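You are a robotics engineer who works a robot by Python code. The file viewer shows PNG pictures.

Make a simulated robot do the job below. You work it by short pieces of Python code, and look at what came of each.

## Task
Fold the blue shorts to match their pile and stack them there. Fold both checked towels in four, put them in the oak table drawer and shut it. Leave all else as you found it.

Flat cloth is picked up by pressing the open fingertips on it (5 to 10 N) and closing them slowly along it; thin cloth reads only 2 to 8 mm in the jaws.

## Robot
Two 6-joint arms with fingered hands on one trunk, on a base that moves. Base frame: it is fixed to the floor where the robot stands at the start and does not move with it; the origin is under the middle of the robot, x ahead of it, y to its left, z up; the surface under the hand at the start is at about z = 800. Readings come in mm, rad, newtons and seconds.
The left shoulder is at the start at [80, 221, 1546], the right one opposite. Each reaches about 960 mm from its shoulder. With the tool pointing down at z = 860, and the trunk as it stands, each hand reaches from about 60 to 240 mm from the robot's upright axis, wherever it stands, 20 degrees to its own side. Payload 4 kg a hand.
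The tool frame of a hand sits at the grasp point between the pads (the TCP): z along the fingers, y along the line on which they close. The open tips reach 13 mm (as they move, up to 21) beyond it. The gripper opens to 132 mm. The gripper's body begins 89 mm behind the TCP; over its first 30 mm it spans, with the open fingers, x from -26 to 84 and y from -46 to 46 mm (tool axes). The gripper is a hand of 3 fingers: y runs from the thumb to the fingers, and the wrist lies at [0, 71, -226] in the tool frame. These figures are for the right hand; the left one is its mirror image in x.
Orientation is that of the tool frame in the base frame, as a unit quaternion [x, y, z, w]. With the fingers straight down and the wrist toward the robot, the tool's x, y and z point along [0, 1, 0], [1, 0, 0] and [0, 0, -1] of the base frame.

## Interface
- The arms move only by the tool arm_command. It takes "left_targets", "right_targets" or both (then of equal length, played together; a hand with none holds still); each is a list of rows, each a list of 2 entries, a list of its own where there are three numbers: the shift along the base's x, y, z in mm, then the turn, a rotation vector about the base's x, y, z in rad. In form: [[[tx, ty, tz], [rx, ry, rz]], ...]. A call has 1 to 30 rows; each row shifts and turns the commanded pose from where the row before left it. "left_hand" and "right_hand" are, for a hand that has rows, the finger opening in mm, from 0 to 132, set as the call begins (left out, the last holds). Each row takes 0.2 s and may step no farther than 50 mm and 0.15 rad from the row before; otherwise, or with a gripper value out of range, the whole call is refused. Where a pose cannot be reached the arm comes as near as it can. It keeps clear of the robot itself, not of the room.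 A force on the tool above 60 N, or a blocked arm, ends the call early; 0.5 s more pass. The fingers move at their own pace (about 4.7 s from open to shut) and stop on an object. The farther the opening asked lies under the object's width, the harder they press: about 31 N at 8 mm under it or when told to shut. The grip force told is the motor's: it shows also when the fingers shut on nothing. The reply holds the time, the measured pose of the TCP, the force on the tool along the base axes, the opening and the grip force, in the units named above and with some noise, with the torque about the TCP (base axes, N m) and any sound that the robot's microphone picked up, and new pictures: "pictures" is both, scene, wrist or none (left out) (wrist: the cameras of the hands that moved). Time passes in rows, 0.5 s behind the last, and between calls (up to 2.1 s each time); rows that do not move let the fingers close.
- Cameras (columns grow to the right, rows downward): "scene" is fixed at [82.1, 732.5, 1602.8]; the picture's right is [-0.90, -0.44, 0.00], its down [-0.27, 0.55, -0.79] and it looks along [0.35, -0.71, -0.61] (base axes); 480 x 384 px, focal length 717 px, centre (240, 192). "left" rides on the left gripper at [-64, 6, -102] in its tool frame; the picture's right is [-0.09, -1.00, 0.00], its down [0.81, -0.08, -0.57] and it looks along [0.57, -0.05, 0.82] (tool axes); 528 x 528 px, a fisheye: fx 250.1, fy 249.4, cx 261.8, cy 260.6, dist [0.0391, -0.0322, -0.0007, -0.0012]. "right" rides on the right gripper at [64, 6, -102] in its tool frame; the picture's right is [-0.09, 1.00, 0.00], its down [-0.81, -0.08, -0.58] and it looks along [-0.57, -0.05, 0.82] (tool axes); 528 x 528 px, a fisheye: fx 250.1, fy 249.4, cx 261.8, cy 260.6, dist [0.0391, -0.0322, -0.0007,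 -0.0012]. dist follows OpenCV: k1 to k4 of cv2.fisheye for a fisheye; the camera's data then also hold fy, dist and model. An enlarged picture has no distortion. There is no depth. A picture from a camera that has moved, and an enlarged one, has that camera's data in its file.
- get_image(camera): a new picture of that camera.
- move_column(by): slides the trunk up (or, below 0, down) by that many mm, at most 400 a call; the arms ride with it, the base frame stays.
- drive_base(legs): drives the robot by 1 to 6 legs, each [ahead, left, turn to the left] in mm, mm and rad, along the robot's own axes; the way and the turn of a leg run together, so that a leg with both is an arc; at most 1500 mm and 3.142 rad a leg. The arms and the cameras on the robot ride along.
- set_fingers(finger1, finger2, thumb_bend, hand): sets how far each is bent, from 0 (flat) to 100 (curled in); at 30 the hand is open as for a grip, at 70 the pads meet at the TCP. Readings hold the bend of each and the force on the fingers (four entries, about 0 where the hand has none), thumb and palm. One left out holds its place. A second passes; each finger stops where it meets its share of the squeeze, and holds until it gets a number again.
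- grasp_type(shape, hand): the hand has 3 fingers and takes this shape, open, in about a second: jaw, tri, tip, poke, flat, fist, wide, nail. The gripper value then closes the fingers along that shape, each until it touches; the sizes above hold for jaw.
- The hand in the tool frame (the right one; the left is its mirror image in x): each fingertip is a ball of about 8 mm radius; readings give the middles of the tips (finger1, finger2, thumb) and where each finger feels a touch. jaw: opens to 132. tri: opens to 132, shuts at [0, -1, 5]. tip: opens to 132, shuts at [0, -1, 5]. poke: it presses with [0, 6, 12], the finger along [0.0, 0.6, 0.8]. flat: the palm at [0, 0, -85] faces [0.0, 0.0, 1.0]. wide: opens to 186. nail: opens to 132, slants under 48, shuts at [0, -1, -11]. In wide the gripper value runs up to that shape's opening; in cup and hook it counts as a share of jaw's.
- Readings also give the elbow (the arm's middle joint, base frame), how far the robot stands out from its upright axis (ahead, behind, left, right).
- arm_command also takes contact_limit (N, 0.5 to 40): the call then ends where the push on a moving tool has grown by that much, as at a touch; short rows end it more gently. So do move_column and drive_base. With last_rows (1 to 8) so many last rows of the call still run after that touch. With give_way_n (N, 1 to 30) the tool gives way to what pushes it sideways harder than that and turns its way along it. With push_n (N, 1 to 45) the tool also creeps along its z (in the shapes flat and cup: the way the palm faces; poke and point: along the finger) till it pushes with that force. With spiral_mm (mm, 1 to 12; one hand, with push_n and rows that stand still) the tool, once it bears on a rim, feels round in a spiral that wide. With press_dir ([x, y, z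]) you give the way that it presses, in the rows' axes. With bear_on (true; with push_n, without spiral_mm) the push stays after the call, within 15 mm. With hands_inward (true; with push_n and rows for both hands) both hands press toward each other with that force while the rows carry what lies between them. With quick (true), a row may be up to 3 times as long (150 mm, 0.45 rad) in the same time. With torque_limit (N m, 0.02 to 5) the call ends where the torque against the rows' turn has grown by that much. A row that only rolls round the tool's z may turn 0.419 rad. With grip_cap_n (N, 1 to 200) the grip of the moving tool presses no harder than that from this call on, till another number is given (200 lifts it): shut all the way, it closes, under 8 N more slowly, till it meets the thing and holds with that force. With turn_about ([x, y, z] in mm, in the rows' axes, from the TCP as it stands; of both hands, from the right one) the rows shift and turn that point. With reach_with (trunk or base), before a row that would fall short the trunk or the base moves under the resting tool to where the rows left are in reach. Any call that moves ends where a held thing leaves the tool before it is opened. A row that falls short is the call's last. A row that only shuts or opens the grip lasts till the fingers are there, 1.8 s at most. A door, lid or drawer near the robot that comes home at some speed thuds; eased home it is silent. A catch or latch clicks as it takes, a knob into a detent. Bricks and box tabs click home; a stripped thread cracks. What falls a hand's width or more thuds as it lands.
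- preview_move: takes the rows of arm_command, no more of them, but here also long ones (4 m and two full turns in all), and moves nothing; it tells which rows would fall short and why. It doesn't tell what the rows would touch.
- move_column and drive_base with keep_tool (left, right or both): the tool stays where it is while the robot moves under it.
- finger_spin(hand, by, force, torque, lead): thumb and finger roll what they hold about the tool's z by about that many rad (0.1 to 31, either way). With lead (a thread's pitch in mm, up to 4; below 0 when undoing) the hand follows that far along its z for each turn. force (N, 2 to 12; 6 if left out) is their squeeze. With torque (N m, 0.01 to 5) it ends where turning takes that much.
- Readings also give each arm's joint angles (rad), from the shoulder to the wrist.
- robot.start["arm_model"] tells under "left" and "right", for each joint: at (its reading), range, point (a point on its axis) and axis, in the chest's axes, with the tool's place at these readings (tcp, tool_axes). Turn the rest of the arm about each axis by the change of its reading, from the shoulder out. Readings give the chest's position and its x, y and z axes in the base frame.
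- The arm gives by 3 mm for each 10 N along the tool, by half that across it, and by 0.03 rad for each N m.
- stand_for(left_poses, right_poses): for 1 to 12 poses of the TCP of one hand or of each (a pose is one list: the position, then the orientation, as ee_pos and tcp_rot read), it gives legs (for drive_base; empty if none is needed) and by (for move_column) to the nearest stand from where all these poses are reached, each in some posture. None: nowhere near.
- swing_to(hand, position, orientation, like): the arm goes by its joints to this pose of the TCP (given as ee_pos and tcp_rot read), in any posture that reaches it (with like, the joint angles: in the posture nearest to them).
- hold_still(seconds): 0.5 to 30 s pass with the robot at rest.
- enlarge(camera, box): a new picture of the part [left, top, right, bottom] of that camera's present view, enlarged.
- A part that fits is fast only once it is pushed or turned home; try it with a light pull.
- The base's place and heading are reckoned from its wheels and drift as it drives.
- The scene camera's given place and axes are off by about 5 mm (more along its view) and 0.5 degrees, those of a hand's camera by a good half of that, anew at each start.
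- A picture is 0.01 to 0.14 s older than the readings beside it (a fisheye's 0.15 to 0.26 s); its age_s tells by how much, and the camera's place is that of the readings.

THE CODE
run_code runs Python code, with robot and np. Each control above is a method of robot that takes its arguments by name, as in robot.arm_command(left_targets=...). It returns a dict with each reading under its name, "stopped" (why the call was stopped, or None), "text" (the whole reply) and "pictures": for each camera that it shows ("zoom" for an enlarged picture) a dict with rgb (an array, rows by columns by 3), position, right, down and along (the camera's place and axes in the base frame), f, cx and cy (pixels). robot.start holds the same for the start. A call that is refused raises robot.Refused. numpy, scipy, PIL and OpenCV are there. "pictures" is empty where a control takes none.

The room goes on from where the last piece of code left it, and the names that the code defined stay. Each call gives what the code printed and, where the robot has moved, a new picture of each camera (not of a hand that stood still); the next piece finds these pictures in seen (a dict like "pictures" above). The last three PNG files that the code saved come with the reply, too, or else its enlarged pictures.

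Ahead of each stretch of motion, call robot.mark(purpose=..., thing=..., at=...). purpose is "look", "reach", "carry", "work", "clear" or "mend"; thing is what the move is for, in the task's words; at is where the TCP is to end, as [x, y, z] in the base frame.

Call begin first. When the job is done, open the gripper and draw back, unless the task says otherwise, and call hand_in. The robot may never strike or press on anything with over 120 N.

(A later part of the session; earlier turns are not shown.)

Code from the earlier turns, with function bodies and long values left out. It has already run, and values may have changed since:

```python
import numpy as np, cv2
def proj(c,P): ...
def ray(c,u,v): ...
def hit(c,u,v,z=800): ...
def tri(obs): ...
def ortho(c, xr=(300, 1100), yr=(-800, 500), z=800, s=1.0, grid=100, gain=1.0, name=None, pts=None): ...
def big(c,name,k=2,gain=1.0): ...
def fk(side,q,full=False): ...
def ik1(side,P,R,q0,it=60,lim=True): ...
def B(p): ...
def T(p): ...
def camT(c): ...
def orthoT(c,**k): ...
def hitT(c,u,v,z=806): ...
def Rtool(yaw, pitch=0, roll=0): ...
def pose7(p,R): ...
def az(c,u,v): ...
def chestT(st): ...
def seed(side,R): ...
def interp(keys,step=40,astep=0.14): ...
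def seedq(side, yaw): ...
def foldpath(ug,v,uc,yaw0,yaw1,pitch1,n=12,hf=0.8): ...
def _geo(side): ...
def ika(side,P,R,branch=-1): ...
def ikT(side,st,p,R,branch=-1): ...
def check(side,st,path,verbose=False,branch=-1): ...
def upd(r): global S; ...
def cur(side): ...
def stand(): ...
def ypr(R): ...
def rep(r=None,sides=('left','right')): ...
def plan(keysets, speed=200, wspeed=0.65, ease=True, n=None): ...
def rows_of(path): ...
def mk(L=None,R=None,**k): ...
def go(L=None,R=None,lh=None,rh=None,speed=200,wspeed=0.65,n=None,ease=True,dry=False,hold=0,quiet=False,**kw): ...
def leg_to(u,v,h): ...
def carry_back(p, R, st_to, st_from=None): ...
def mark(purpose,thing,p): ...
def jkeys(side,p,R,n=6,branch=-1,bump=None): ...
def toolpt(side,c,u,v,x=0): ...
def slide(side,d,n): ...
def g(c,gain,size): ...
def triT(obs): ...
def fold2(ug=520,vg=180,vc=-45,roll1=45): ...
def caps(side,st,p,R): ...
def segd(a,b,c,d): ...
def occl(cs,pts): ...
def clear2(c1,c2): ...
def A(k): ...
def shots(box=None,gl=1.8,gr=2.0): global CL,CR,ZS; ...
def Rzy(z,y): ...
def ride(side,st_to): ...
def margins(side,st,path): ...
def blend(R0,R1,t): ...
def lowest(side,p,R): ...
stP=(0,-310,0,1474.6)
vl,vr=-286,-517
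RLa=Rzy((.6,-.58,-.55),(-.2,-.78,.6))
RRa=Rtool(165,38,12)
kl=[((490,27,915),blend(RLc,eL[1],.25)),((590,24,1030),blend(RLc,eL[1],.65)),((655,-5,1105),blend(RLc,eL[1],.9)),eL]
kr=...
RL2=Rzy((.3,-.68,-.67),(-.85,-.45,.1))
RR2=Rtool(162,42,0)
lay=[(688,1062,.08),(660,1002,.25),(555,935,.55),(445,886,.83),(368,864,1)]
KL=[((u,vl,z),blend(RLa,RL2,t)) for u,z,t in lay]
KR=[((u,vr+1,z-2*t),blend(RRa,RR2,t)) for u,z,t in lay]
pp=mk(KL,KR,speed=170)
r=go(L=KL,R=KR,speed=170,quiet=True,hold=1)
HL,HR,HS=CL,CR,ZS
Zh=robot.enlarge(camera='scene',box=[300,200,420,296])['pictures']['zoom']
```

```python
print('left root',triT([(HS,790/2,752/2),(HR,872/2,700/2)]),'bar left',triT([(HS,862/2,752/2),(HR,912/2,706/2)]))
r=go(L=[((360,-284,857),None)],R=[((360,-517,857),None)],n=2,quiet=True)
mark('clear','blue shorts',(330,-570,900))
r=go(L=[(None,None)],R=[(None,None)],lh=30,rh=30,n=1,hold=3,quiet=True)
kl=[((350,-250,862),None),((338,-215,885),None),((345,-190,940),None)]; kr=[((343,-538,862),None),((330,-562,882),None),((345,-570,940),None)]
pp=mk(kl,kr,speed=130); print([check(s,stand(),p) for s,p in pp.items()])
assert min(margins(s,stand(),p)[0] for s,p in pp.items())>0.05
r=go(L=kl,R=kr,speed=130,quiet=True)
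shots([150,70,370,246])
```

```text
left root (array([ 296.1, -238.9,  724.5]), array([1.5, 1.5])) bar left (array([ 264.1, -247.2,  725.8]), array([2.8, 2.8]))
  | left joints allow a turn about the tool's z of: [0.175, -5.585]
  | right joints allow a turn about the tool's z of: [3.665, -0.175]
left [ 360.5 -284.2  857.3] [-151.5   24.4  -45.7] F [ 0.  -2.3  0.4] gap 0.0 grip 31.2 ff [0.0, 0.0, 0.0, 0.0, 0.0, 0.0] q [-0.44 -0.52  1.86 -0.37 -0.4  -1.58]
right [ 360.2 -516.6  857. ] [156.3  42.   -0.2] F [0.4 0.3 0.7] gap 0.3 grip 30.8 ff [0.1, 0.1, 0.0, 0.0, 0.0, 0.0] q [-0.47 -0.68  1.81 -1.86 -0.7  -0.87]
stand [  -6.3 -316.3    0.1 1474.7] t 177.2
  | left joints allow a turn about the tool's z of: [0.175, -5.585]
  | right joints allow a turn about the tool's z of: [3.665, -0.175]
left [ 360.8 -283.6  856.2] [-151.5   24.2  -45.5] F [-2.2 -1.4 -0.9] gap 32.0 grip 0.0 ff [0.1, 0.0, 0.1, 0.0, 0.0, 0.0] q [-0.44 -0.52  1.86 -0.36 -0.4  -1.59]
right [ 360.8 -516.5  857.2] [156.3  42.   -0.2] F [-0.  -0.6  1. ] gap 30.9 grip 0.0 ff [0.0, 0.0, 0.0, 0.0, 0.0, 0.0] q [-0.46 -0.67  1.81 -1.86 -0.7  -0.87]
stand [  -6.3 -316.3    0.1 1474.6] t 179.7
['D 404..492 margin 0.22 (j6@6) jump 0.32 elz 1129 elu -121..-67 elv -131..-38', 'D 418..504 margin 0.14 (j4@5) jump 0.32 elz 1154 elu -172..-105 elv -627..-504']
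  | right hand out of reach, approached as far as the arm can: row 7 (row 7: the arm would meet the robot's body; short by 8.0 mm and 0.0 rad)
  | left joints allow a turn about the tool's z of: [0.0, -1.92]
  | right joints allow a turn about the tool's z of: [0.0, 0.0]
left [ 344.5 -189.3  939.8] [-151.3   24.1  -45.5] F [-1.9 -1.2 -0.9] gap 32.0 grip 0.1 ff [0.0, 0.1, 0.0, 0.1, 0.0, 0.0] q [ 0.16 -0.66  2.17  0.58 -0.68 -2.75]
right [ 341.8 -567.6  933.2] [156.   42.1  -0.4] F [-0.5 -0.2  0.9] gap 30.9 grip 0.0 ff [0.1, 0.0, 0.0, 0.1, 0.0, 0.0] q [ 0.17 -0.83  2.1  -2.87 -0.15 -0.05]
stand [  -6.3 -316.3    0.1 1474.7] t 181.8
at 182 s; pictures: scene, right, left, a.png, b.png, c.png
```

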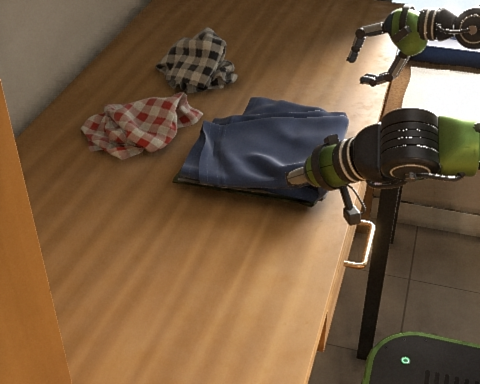

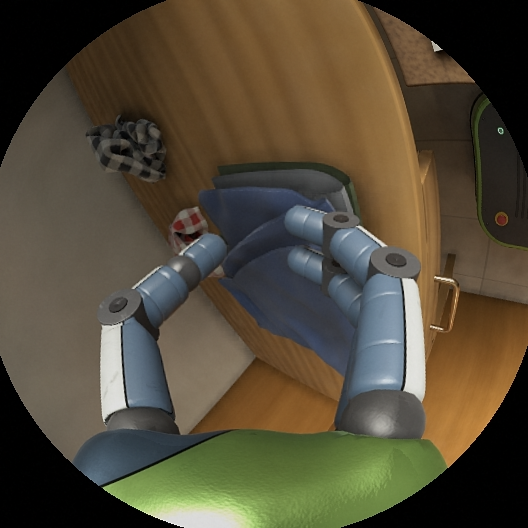

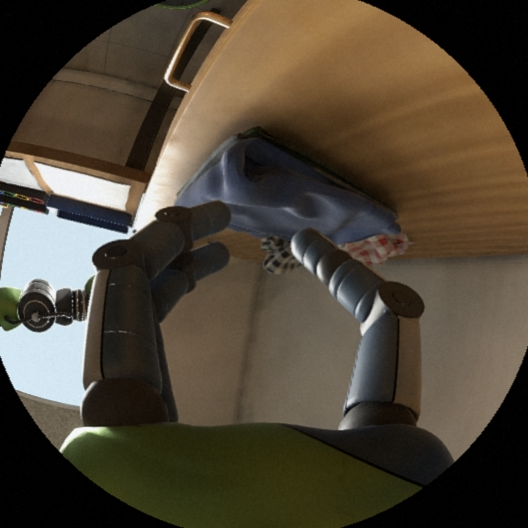

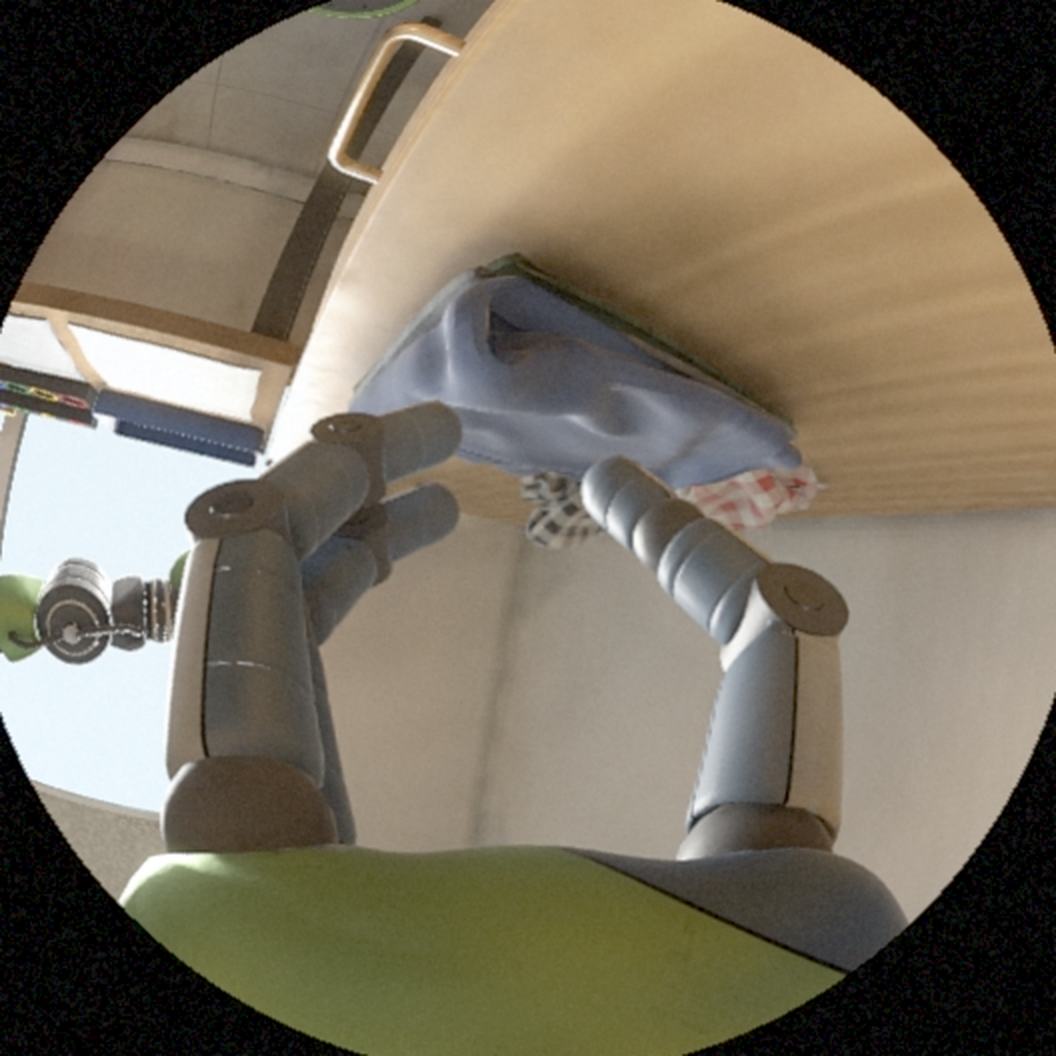

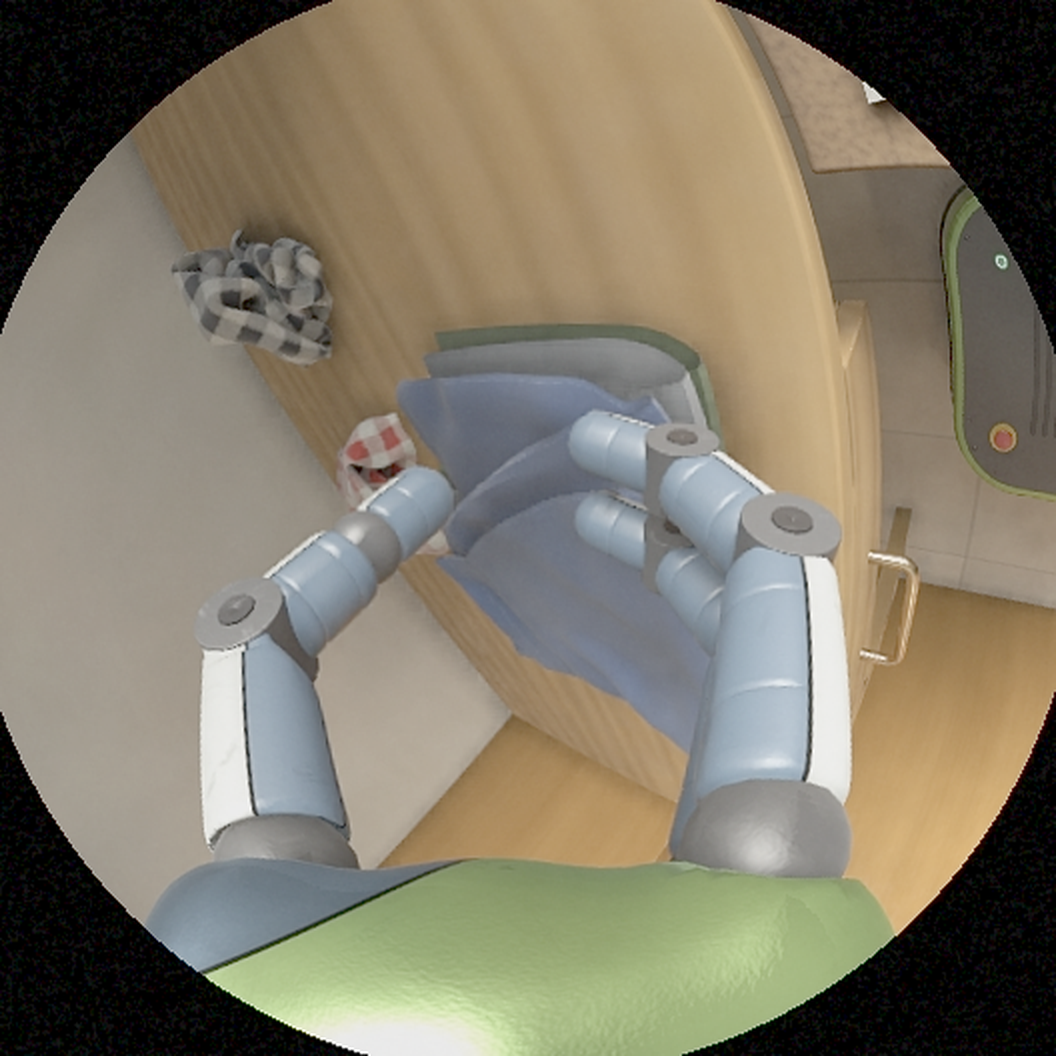

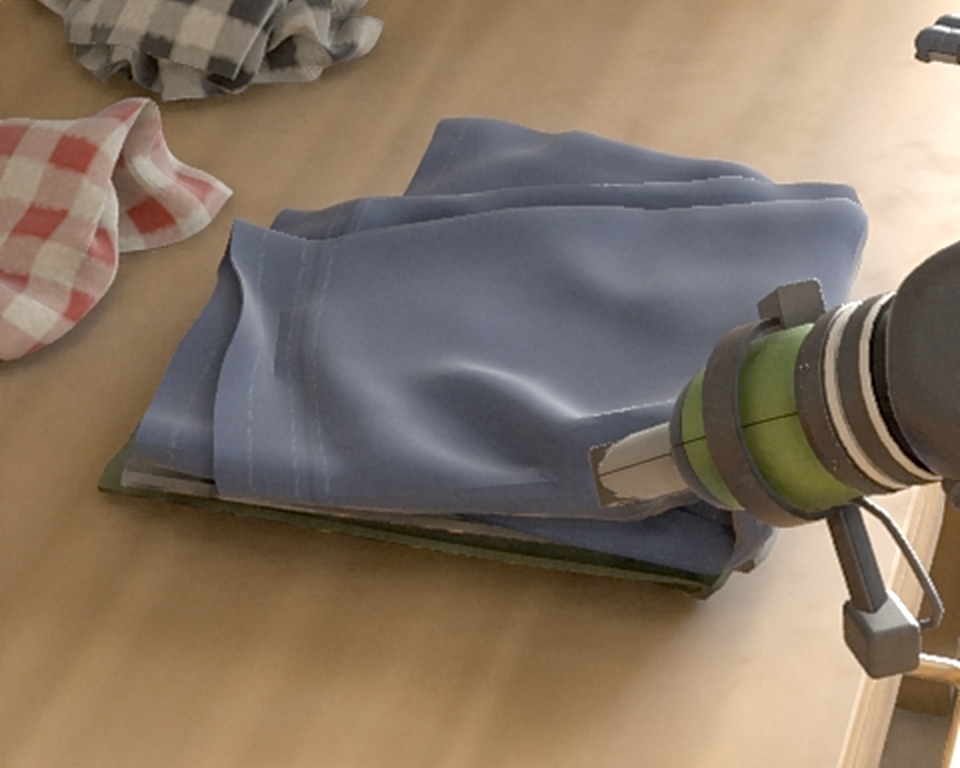

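```python
ZLa=robot.enlarge(camera='left',box=[165,95,415,275])['pictures']['zoom']; big(ZLa,'a.png',2,2.4)
orthoT(ZS,xr=(280,720),yr=(-640,-180),z=842,s=2.0,name='b.png',gain=1.7,grid=50)
ZRa=robot.enlarge(camera='right',box=[180,140,380,340])['pictures']['zoom']; big(ZRa,'c.png',2,2.2)
```

```text
at 182 s; pictures: a.png, b.png, c.png
```

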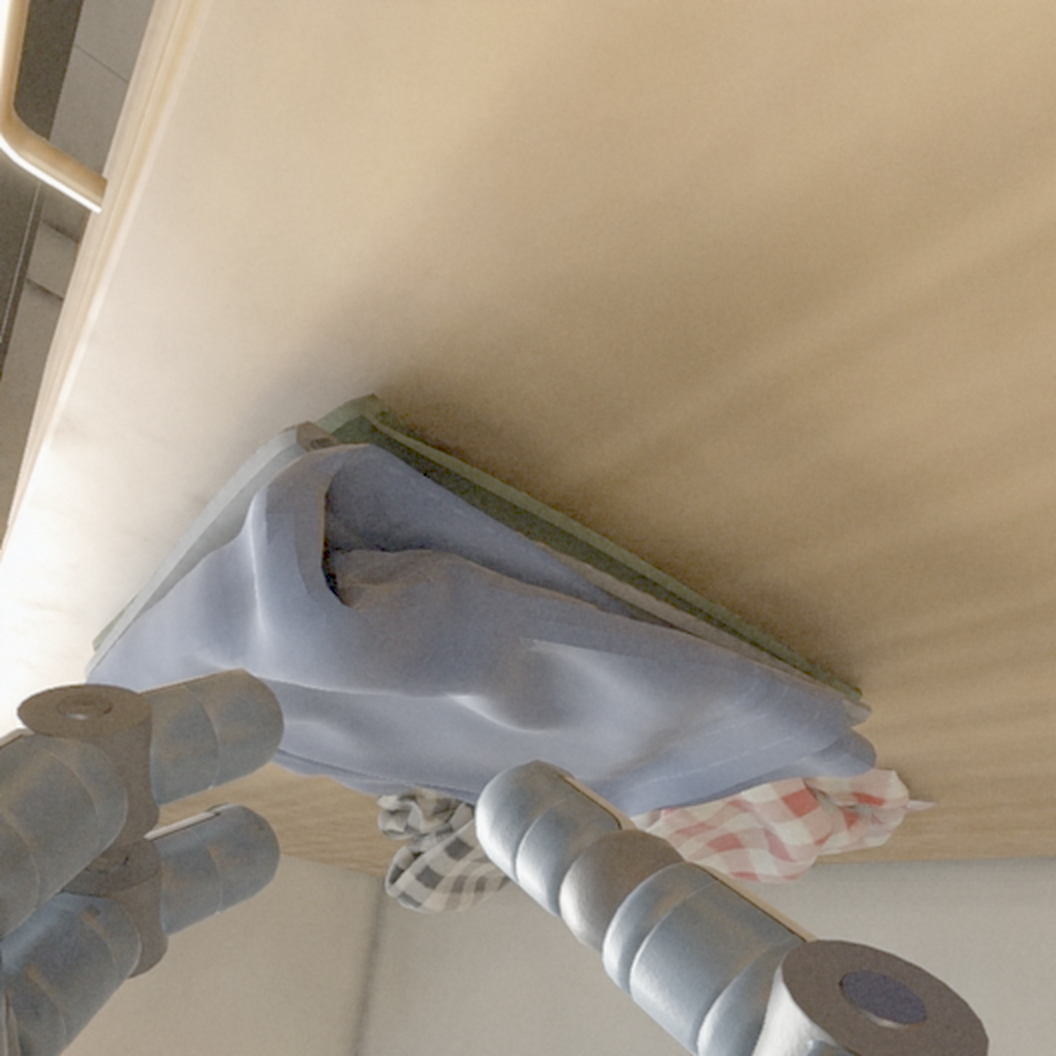

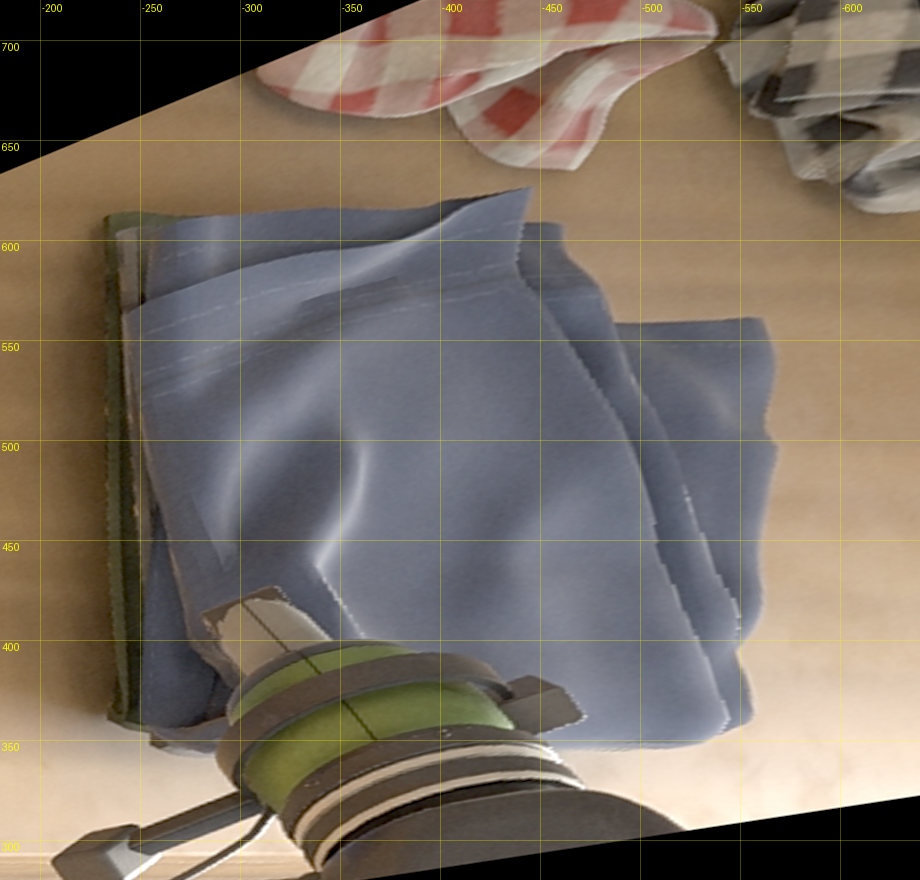

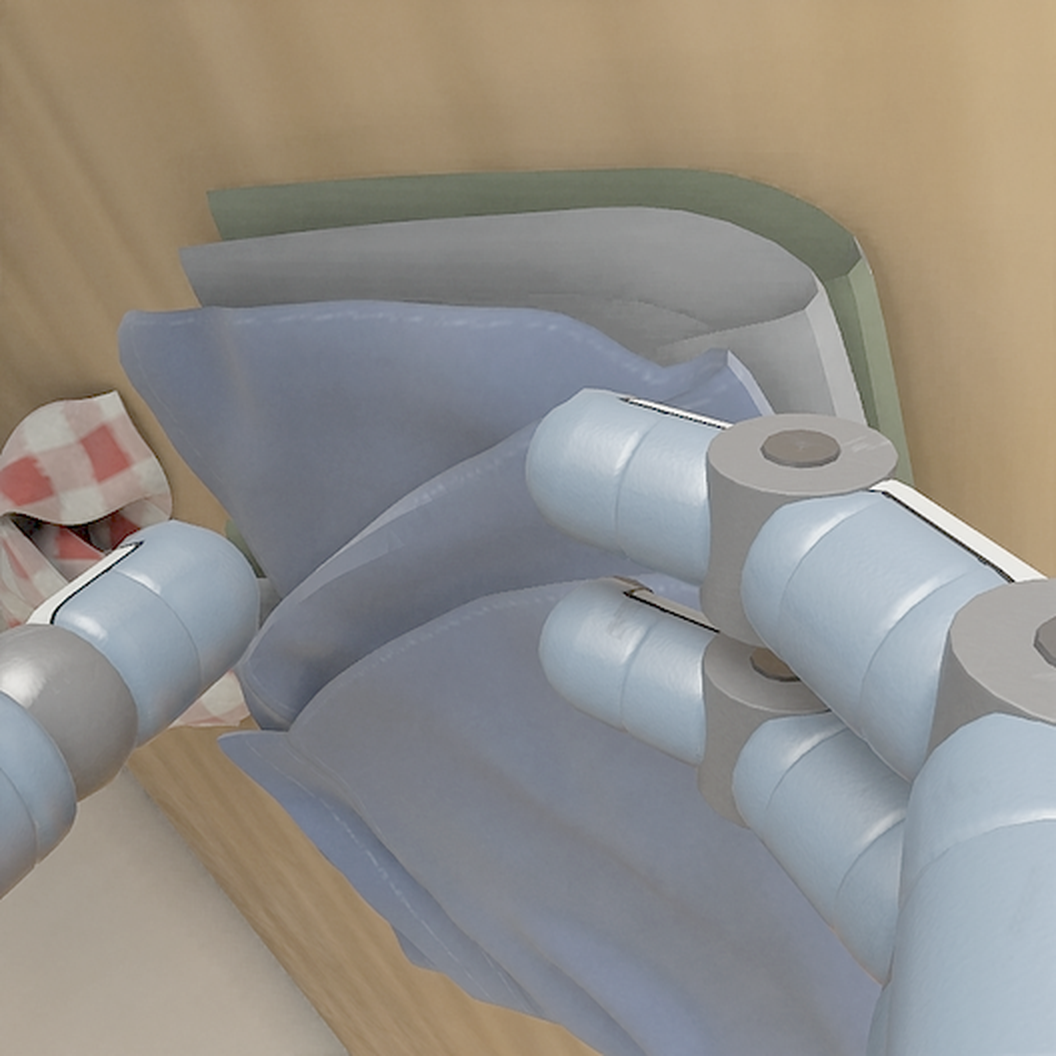

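```python
Zr0=robot.enlarge(camera='scene',box=[75,72,210,180])['pictures']['zoom']; big(Zr0,'a.png',2,1.7)
Zb0=robot.enlarge(camera='scene',box=[148,18,248,98])['pictures']['zoom']; big(Zb0,'b.png',2,1.7)
Zb1=robot.enlarge(camera='right',box=[75,100,180,205])['pictures']['zoom']; big(Zb1,'c.png',2,2.4)
```

```text
at 182 s; pictures: a.png, b.png, c.png
```

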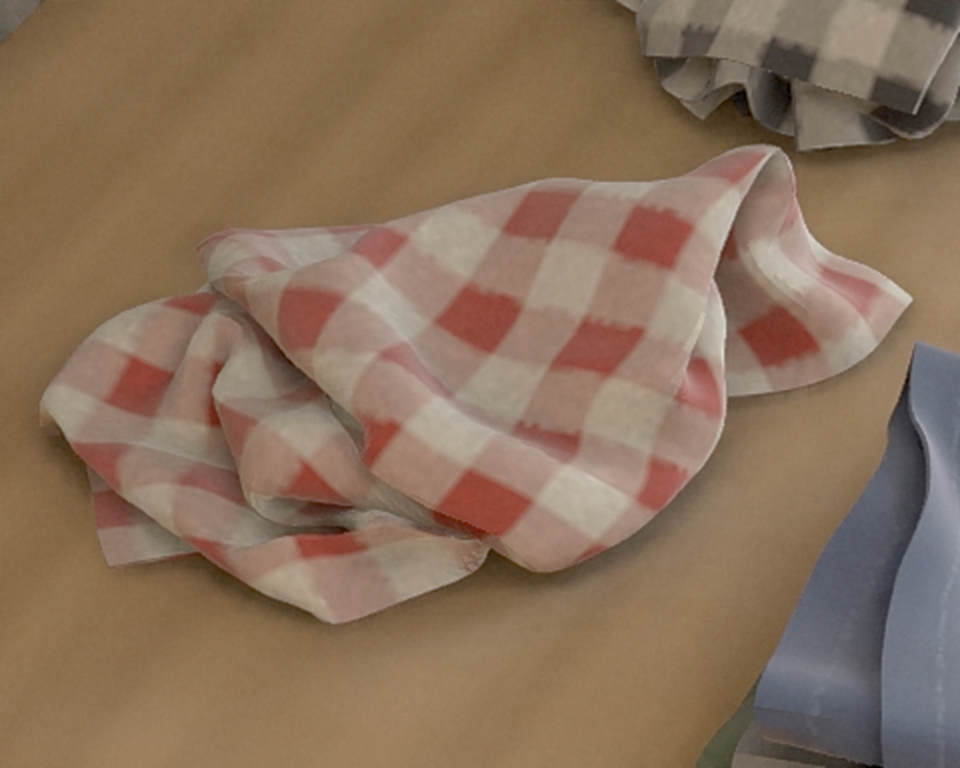

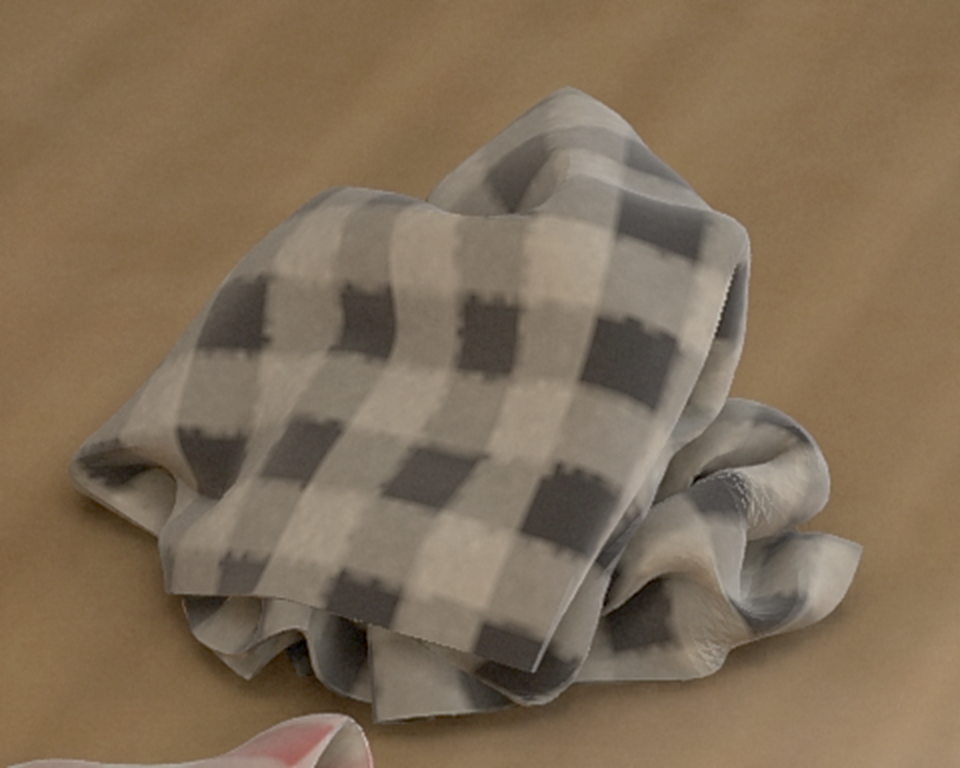

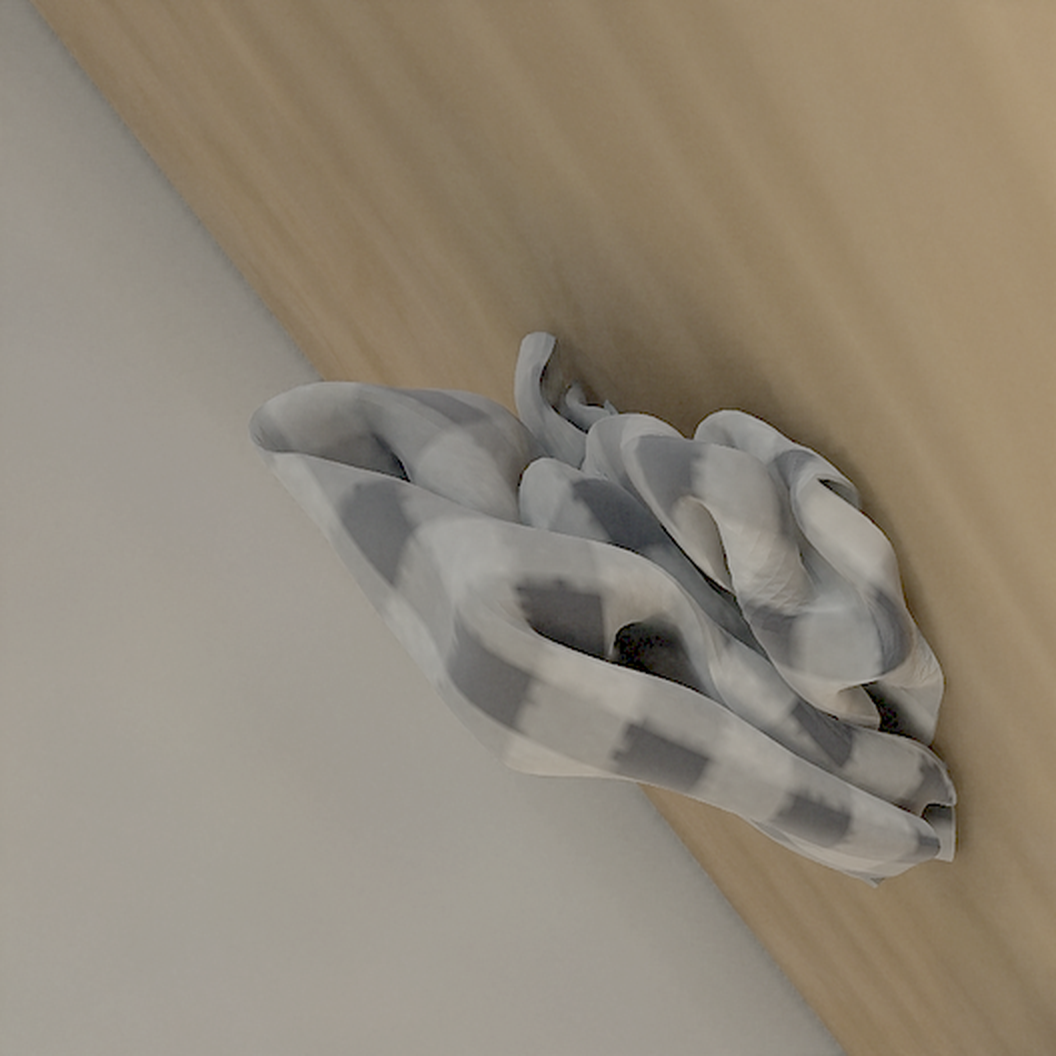

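```python
for nm,px in (('A',(912,298)),('B',(108,566)),('C',(200,245))): print(nm,hitT(Zr0,px[0]/2,px[1]/2,804).round())
print('black top corner',triT([(Zb0,535/2,672/2),(Zb1,938/2,858/2)]),'low',triT([(Zb0,375/2,722/2),(Zb1,953/2,860/2)]),hitT(Zb0,375/2,722/2,804).round())
RS=Rtool(-155,12,-18)
kl=[((350,-255,925),blend(cur('left')[1],RS,.5)),((356,-305,896),RS),((385,-312,868),RS),((470,-303,865),RS),((560,-290,865),RS),((640,-280,930),Rtool(-140,15,-15))]
kr=jkeys('right',(640,-540,965),Rtool(140,18,0),n=6)
print([np.round(k[0]) for k in kr])
pp=mk(kl,kr,speed=150,wspeed=0.6); print(len(pp['left']),[check(s,stand(),p) for s,p in pp.items()], min(clear2(caps('left',stand(),*a),caps('right',stand(),*b)) for a,b in zip(pp['left'],pp['right'])))
_=go(L=kl,R=kr,speed=150,wspeed=0.6,dry=True)
```

```text
A [ 657. -526.  804.]
B [ 824. -327.  804.]
C [ 874. -493.  804.]
black top corner (array([ 677.6, -593.6,  825.3]), array([1.5, 1.5])) low (array([ 715.1, -588.5,  807.6]), array([2.7, 2.7])) [ 720. -599.  804.]
[array([ 419., -597.,  965.]), array([ 481., -631.,  986.]), array([ 531., -655.,  989.]), array([ 573., -651.,  975.]), array([ 611., -612.,  961.]), array([ 640., -540.,  965.])]
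19 ['D 397..593 margin 0.24 (j6@0) jump 0.38 elz 1097 elu -122..208 elv -148..-15', 'D 424..545 margin 0.33 (j2@0) jump 0.21 elz 1097 elu -174..179 elv -538..-516'] 121.57148137206741
plan left 18 rows D 397..593 margin 0.24 (j6@0) jump 0.38 elz 1097 elu -122..208 elv -148..-15
plan right 18 rows D 424..545 margin 0.33 (j2@0) jump 0.21 elz 1097 elu -174..179 elv -538..-516
every row is in reach
left fingertips at the last pose, as now bent (base frame): [[656.0, -183.0, 921.0], [673.0, -197.0, 929.0], [694.0, -153.0, 927.0]]
right fingertips at the last pose, as now bent (base frame): [[697.0, -425.0, 952.0], [709.0, -405.0, 957.0], [742.0, -439.0, 966.0]]
at 182 s; pictures: scene
```

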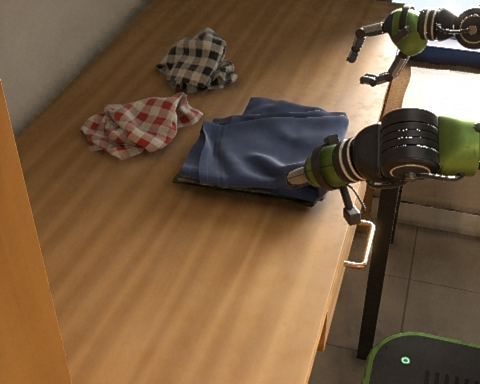

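```python
mark('work','blue shorts',(560,-290,865))
r=go(L=kl,R=kr,lh=0,rh=50,speed=150,wspeed=0.6,quiet=True)
shots([75,60,370,296])
```

```text
| left joints allow a turn about the tool's z of: [0.873, -5.236]
  | right joints allow a turn about the tool's z of: [1.571, -0.524]
left [ 639.8 -281.   930. ] [-137.9   15.6  -14.9] F [-0.3 -0.1 -1.8] gap 0.0 grip 2.6 ff [0.0, 0.0, 0.1, 0.0, 0.0, 0.0] q [-0.39  0.28  1.45 -0.55 -1.13 -1.81]
right [ 641.1 -540.   964. ] [139.   17.7  -0. ] F [-1.  -0.6  1.4] gap 50.3 grip 0.2 ff [0.0, 0.0, 0.0, 0.0, 0.0, 0.1] q [-0.09  0.17  1.67 -0.57 -1.05 -2.2 ]
stand [  -6.3 -316.3    0.1 1474.7] t 186.9
at 187 s; pictures: scene, right, left, a.png, b.png, c.png
```

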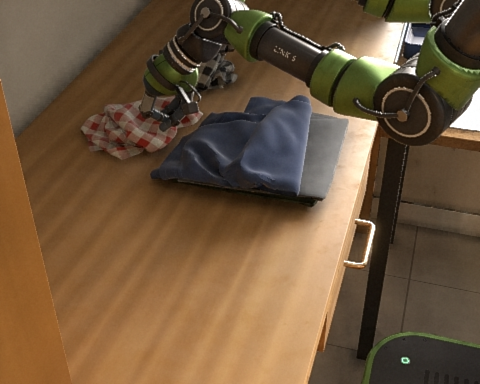

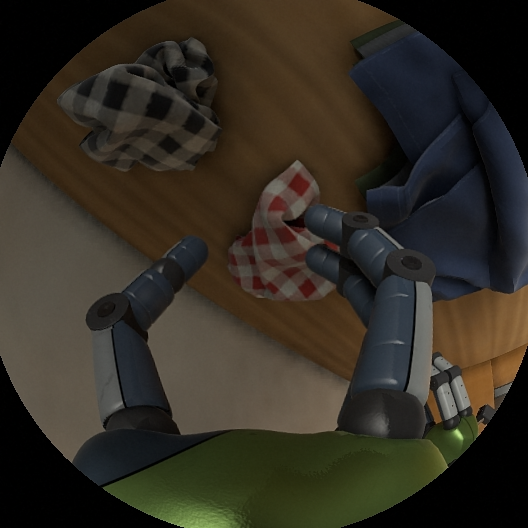

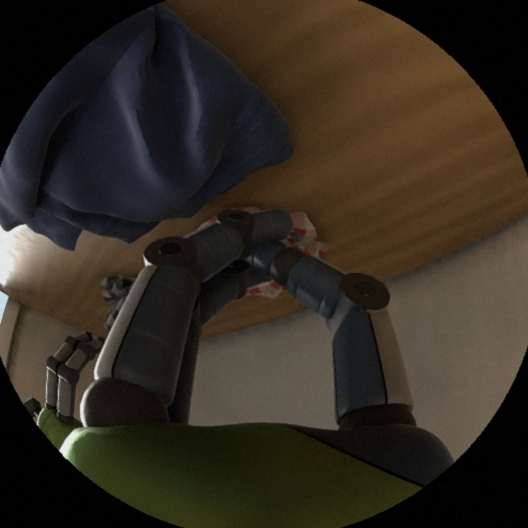

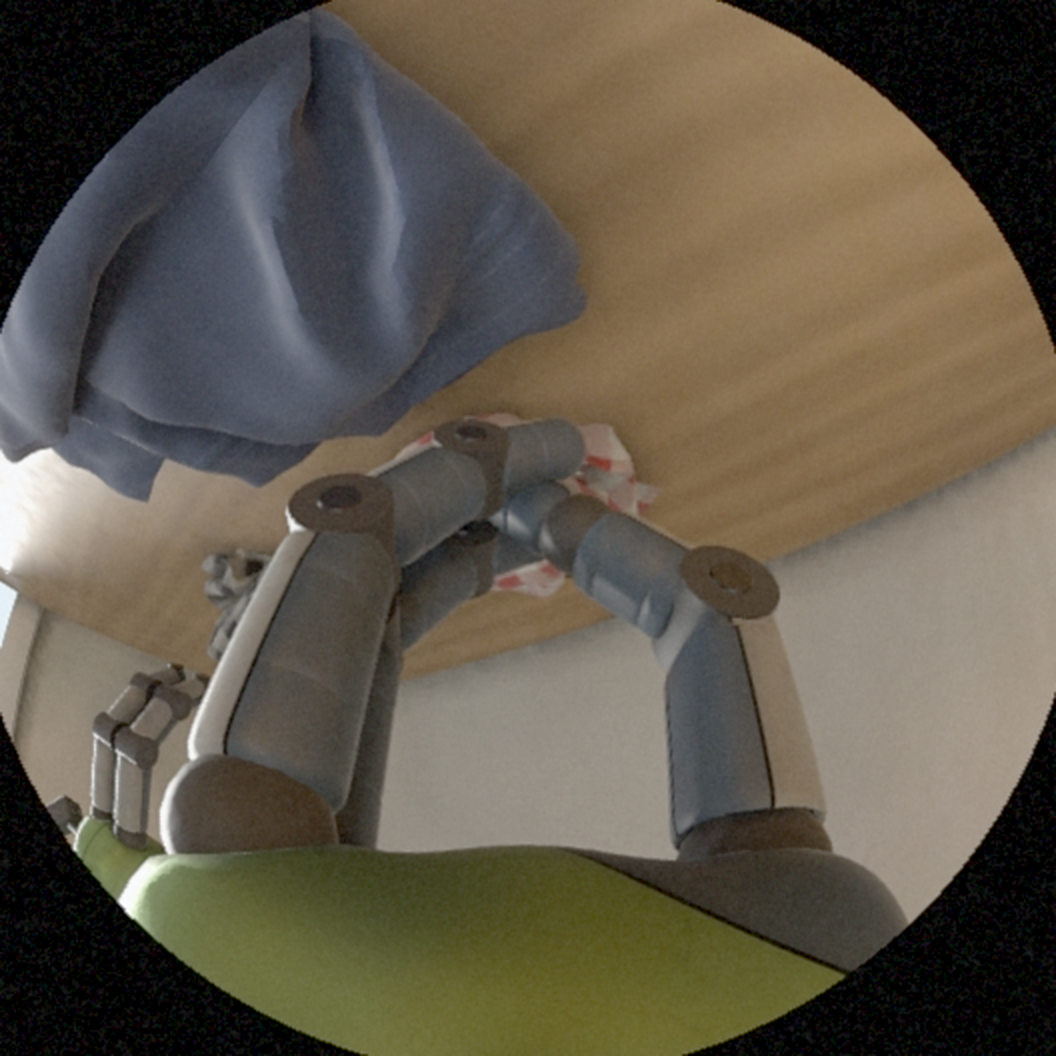

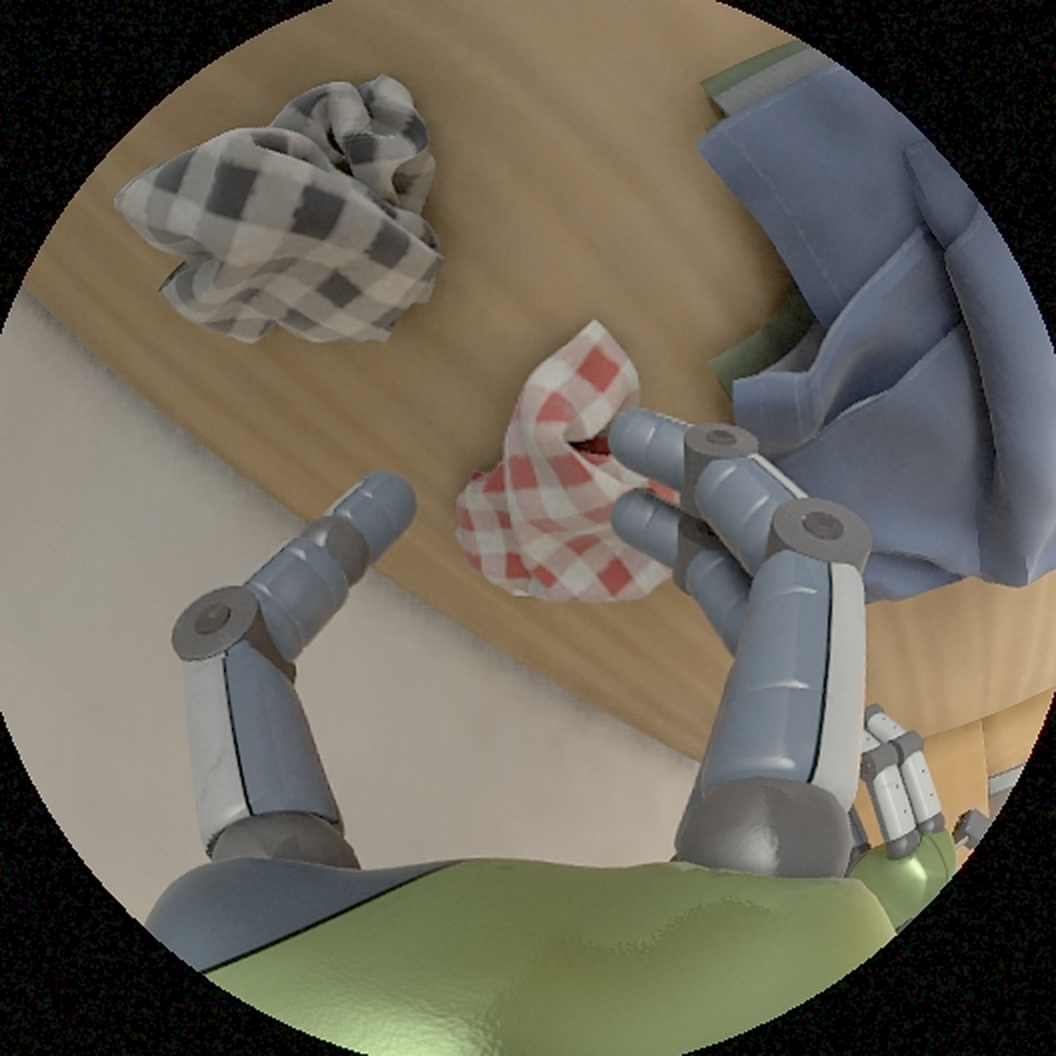

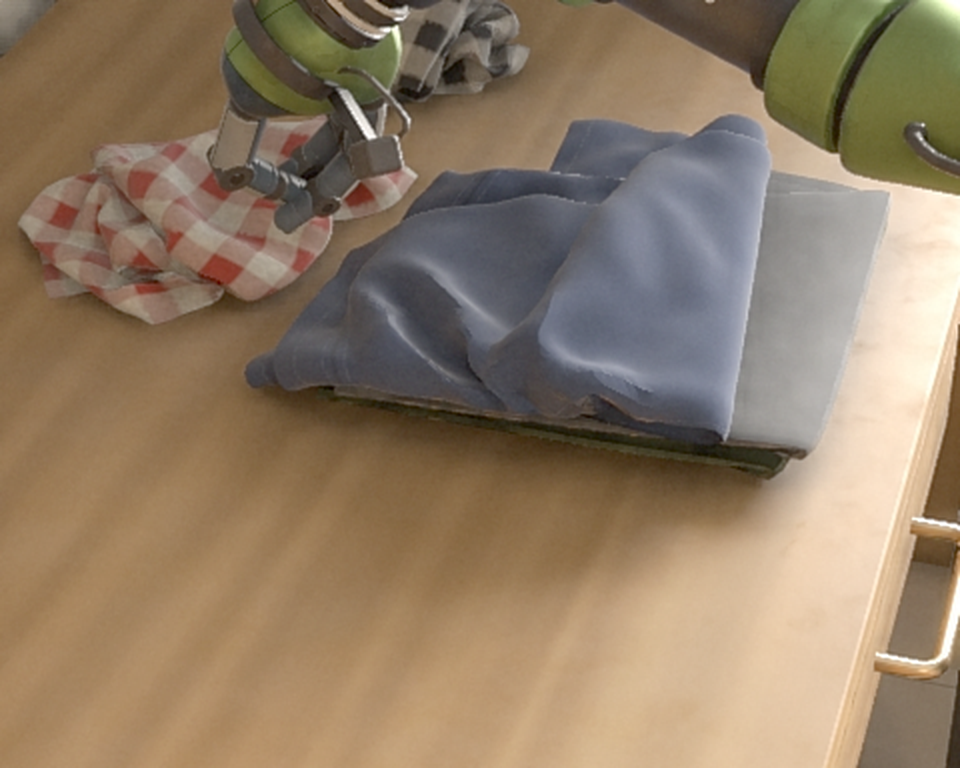

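```python
ZSb=robot.enlarge(camera='scene',box=[140,70,360,246])['pictures']['zoom']; big(ZSb,'a.png',2,1.9)
orthoT(ZSb,xr=(280,720),yr=(-640,-180),z=855,s=2.0,name='b.png',gain=1.9,grid=50)
CLb,CRb=CL,CR
ZLb=robot.enlarge(camera='left',box=[0,0,300,300])['pictures']['zoom']; big(ZLb,'c.png',2,2.4)
ZRb=robot.enlarge(camera='right',box=[330,20,528,300])['pictures']['zoom']
```

```text
at 187 s; pictures: a.png, b.png, c.png
```

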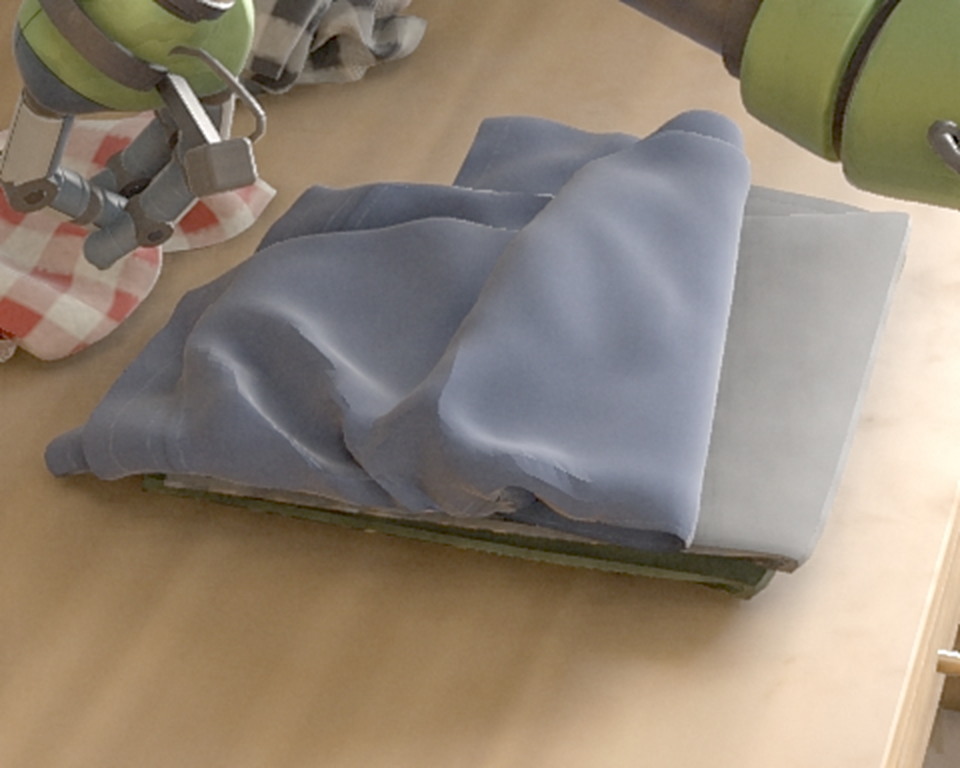

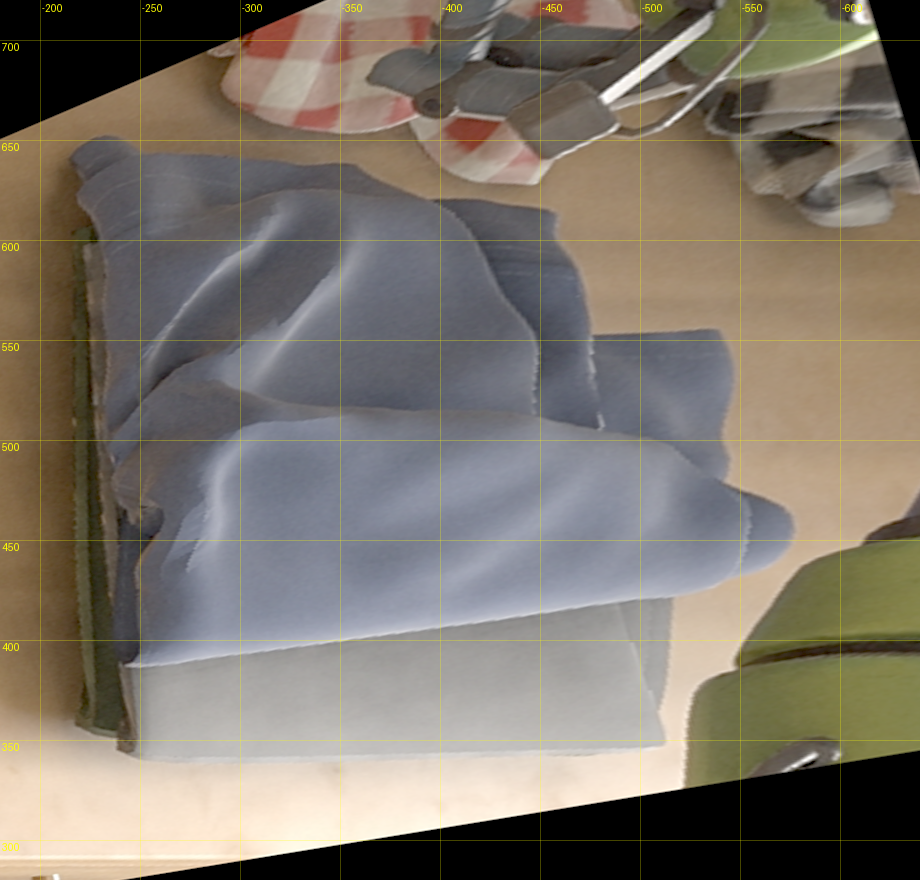

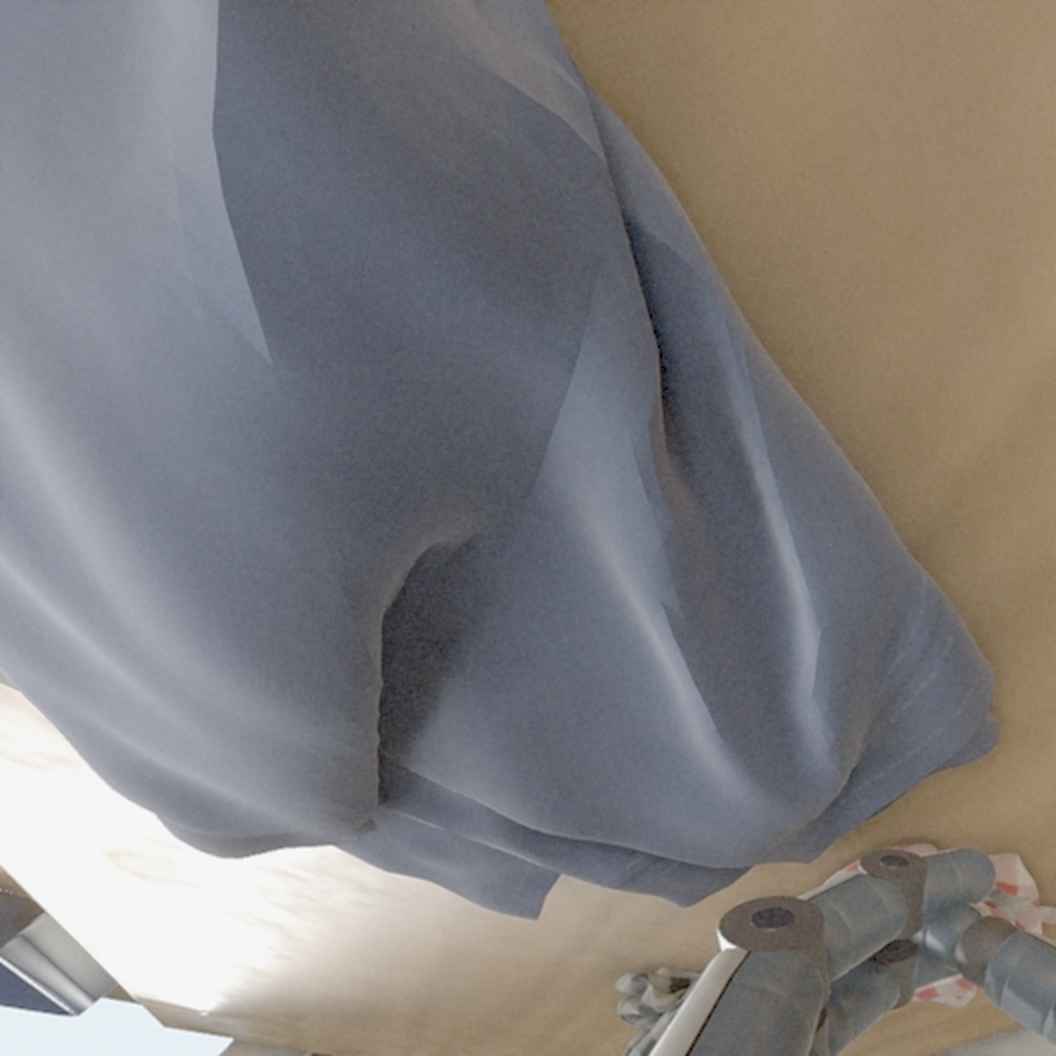

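```python
big(ZRb,'a.png',2,2.3)
orthoT(CLb,xr=(280,720),yr=(-640,-180),z=860,s=2.0,name='b.png',gain=2.4,grid=50)
orthoT(CRb,xr=(280,720),yr=(-640,-180),z=860,s=2.0,name='c.png',gain=2.3,grid=50)
```

```text
at 187 s; pictures: a.png, b.png, c.png
```

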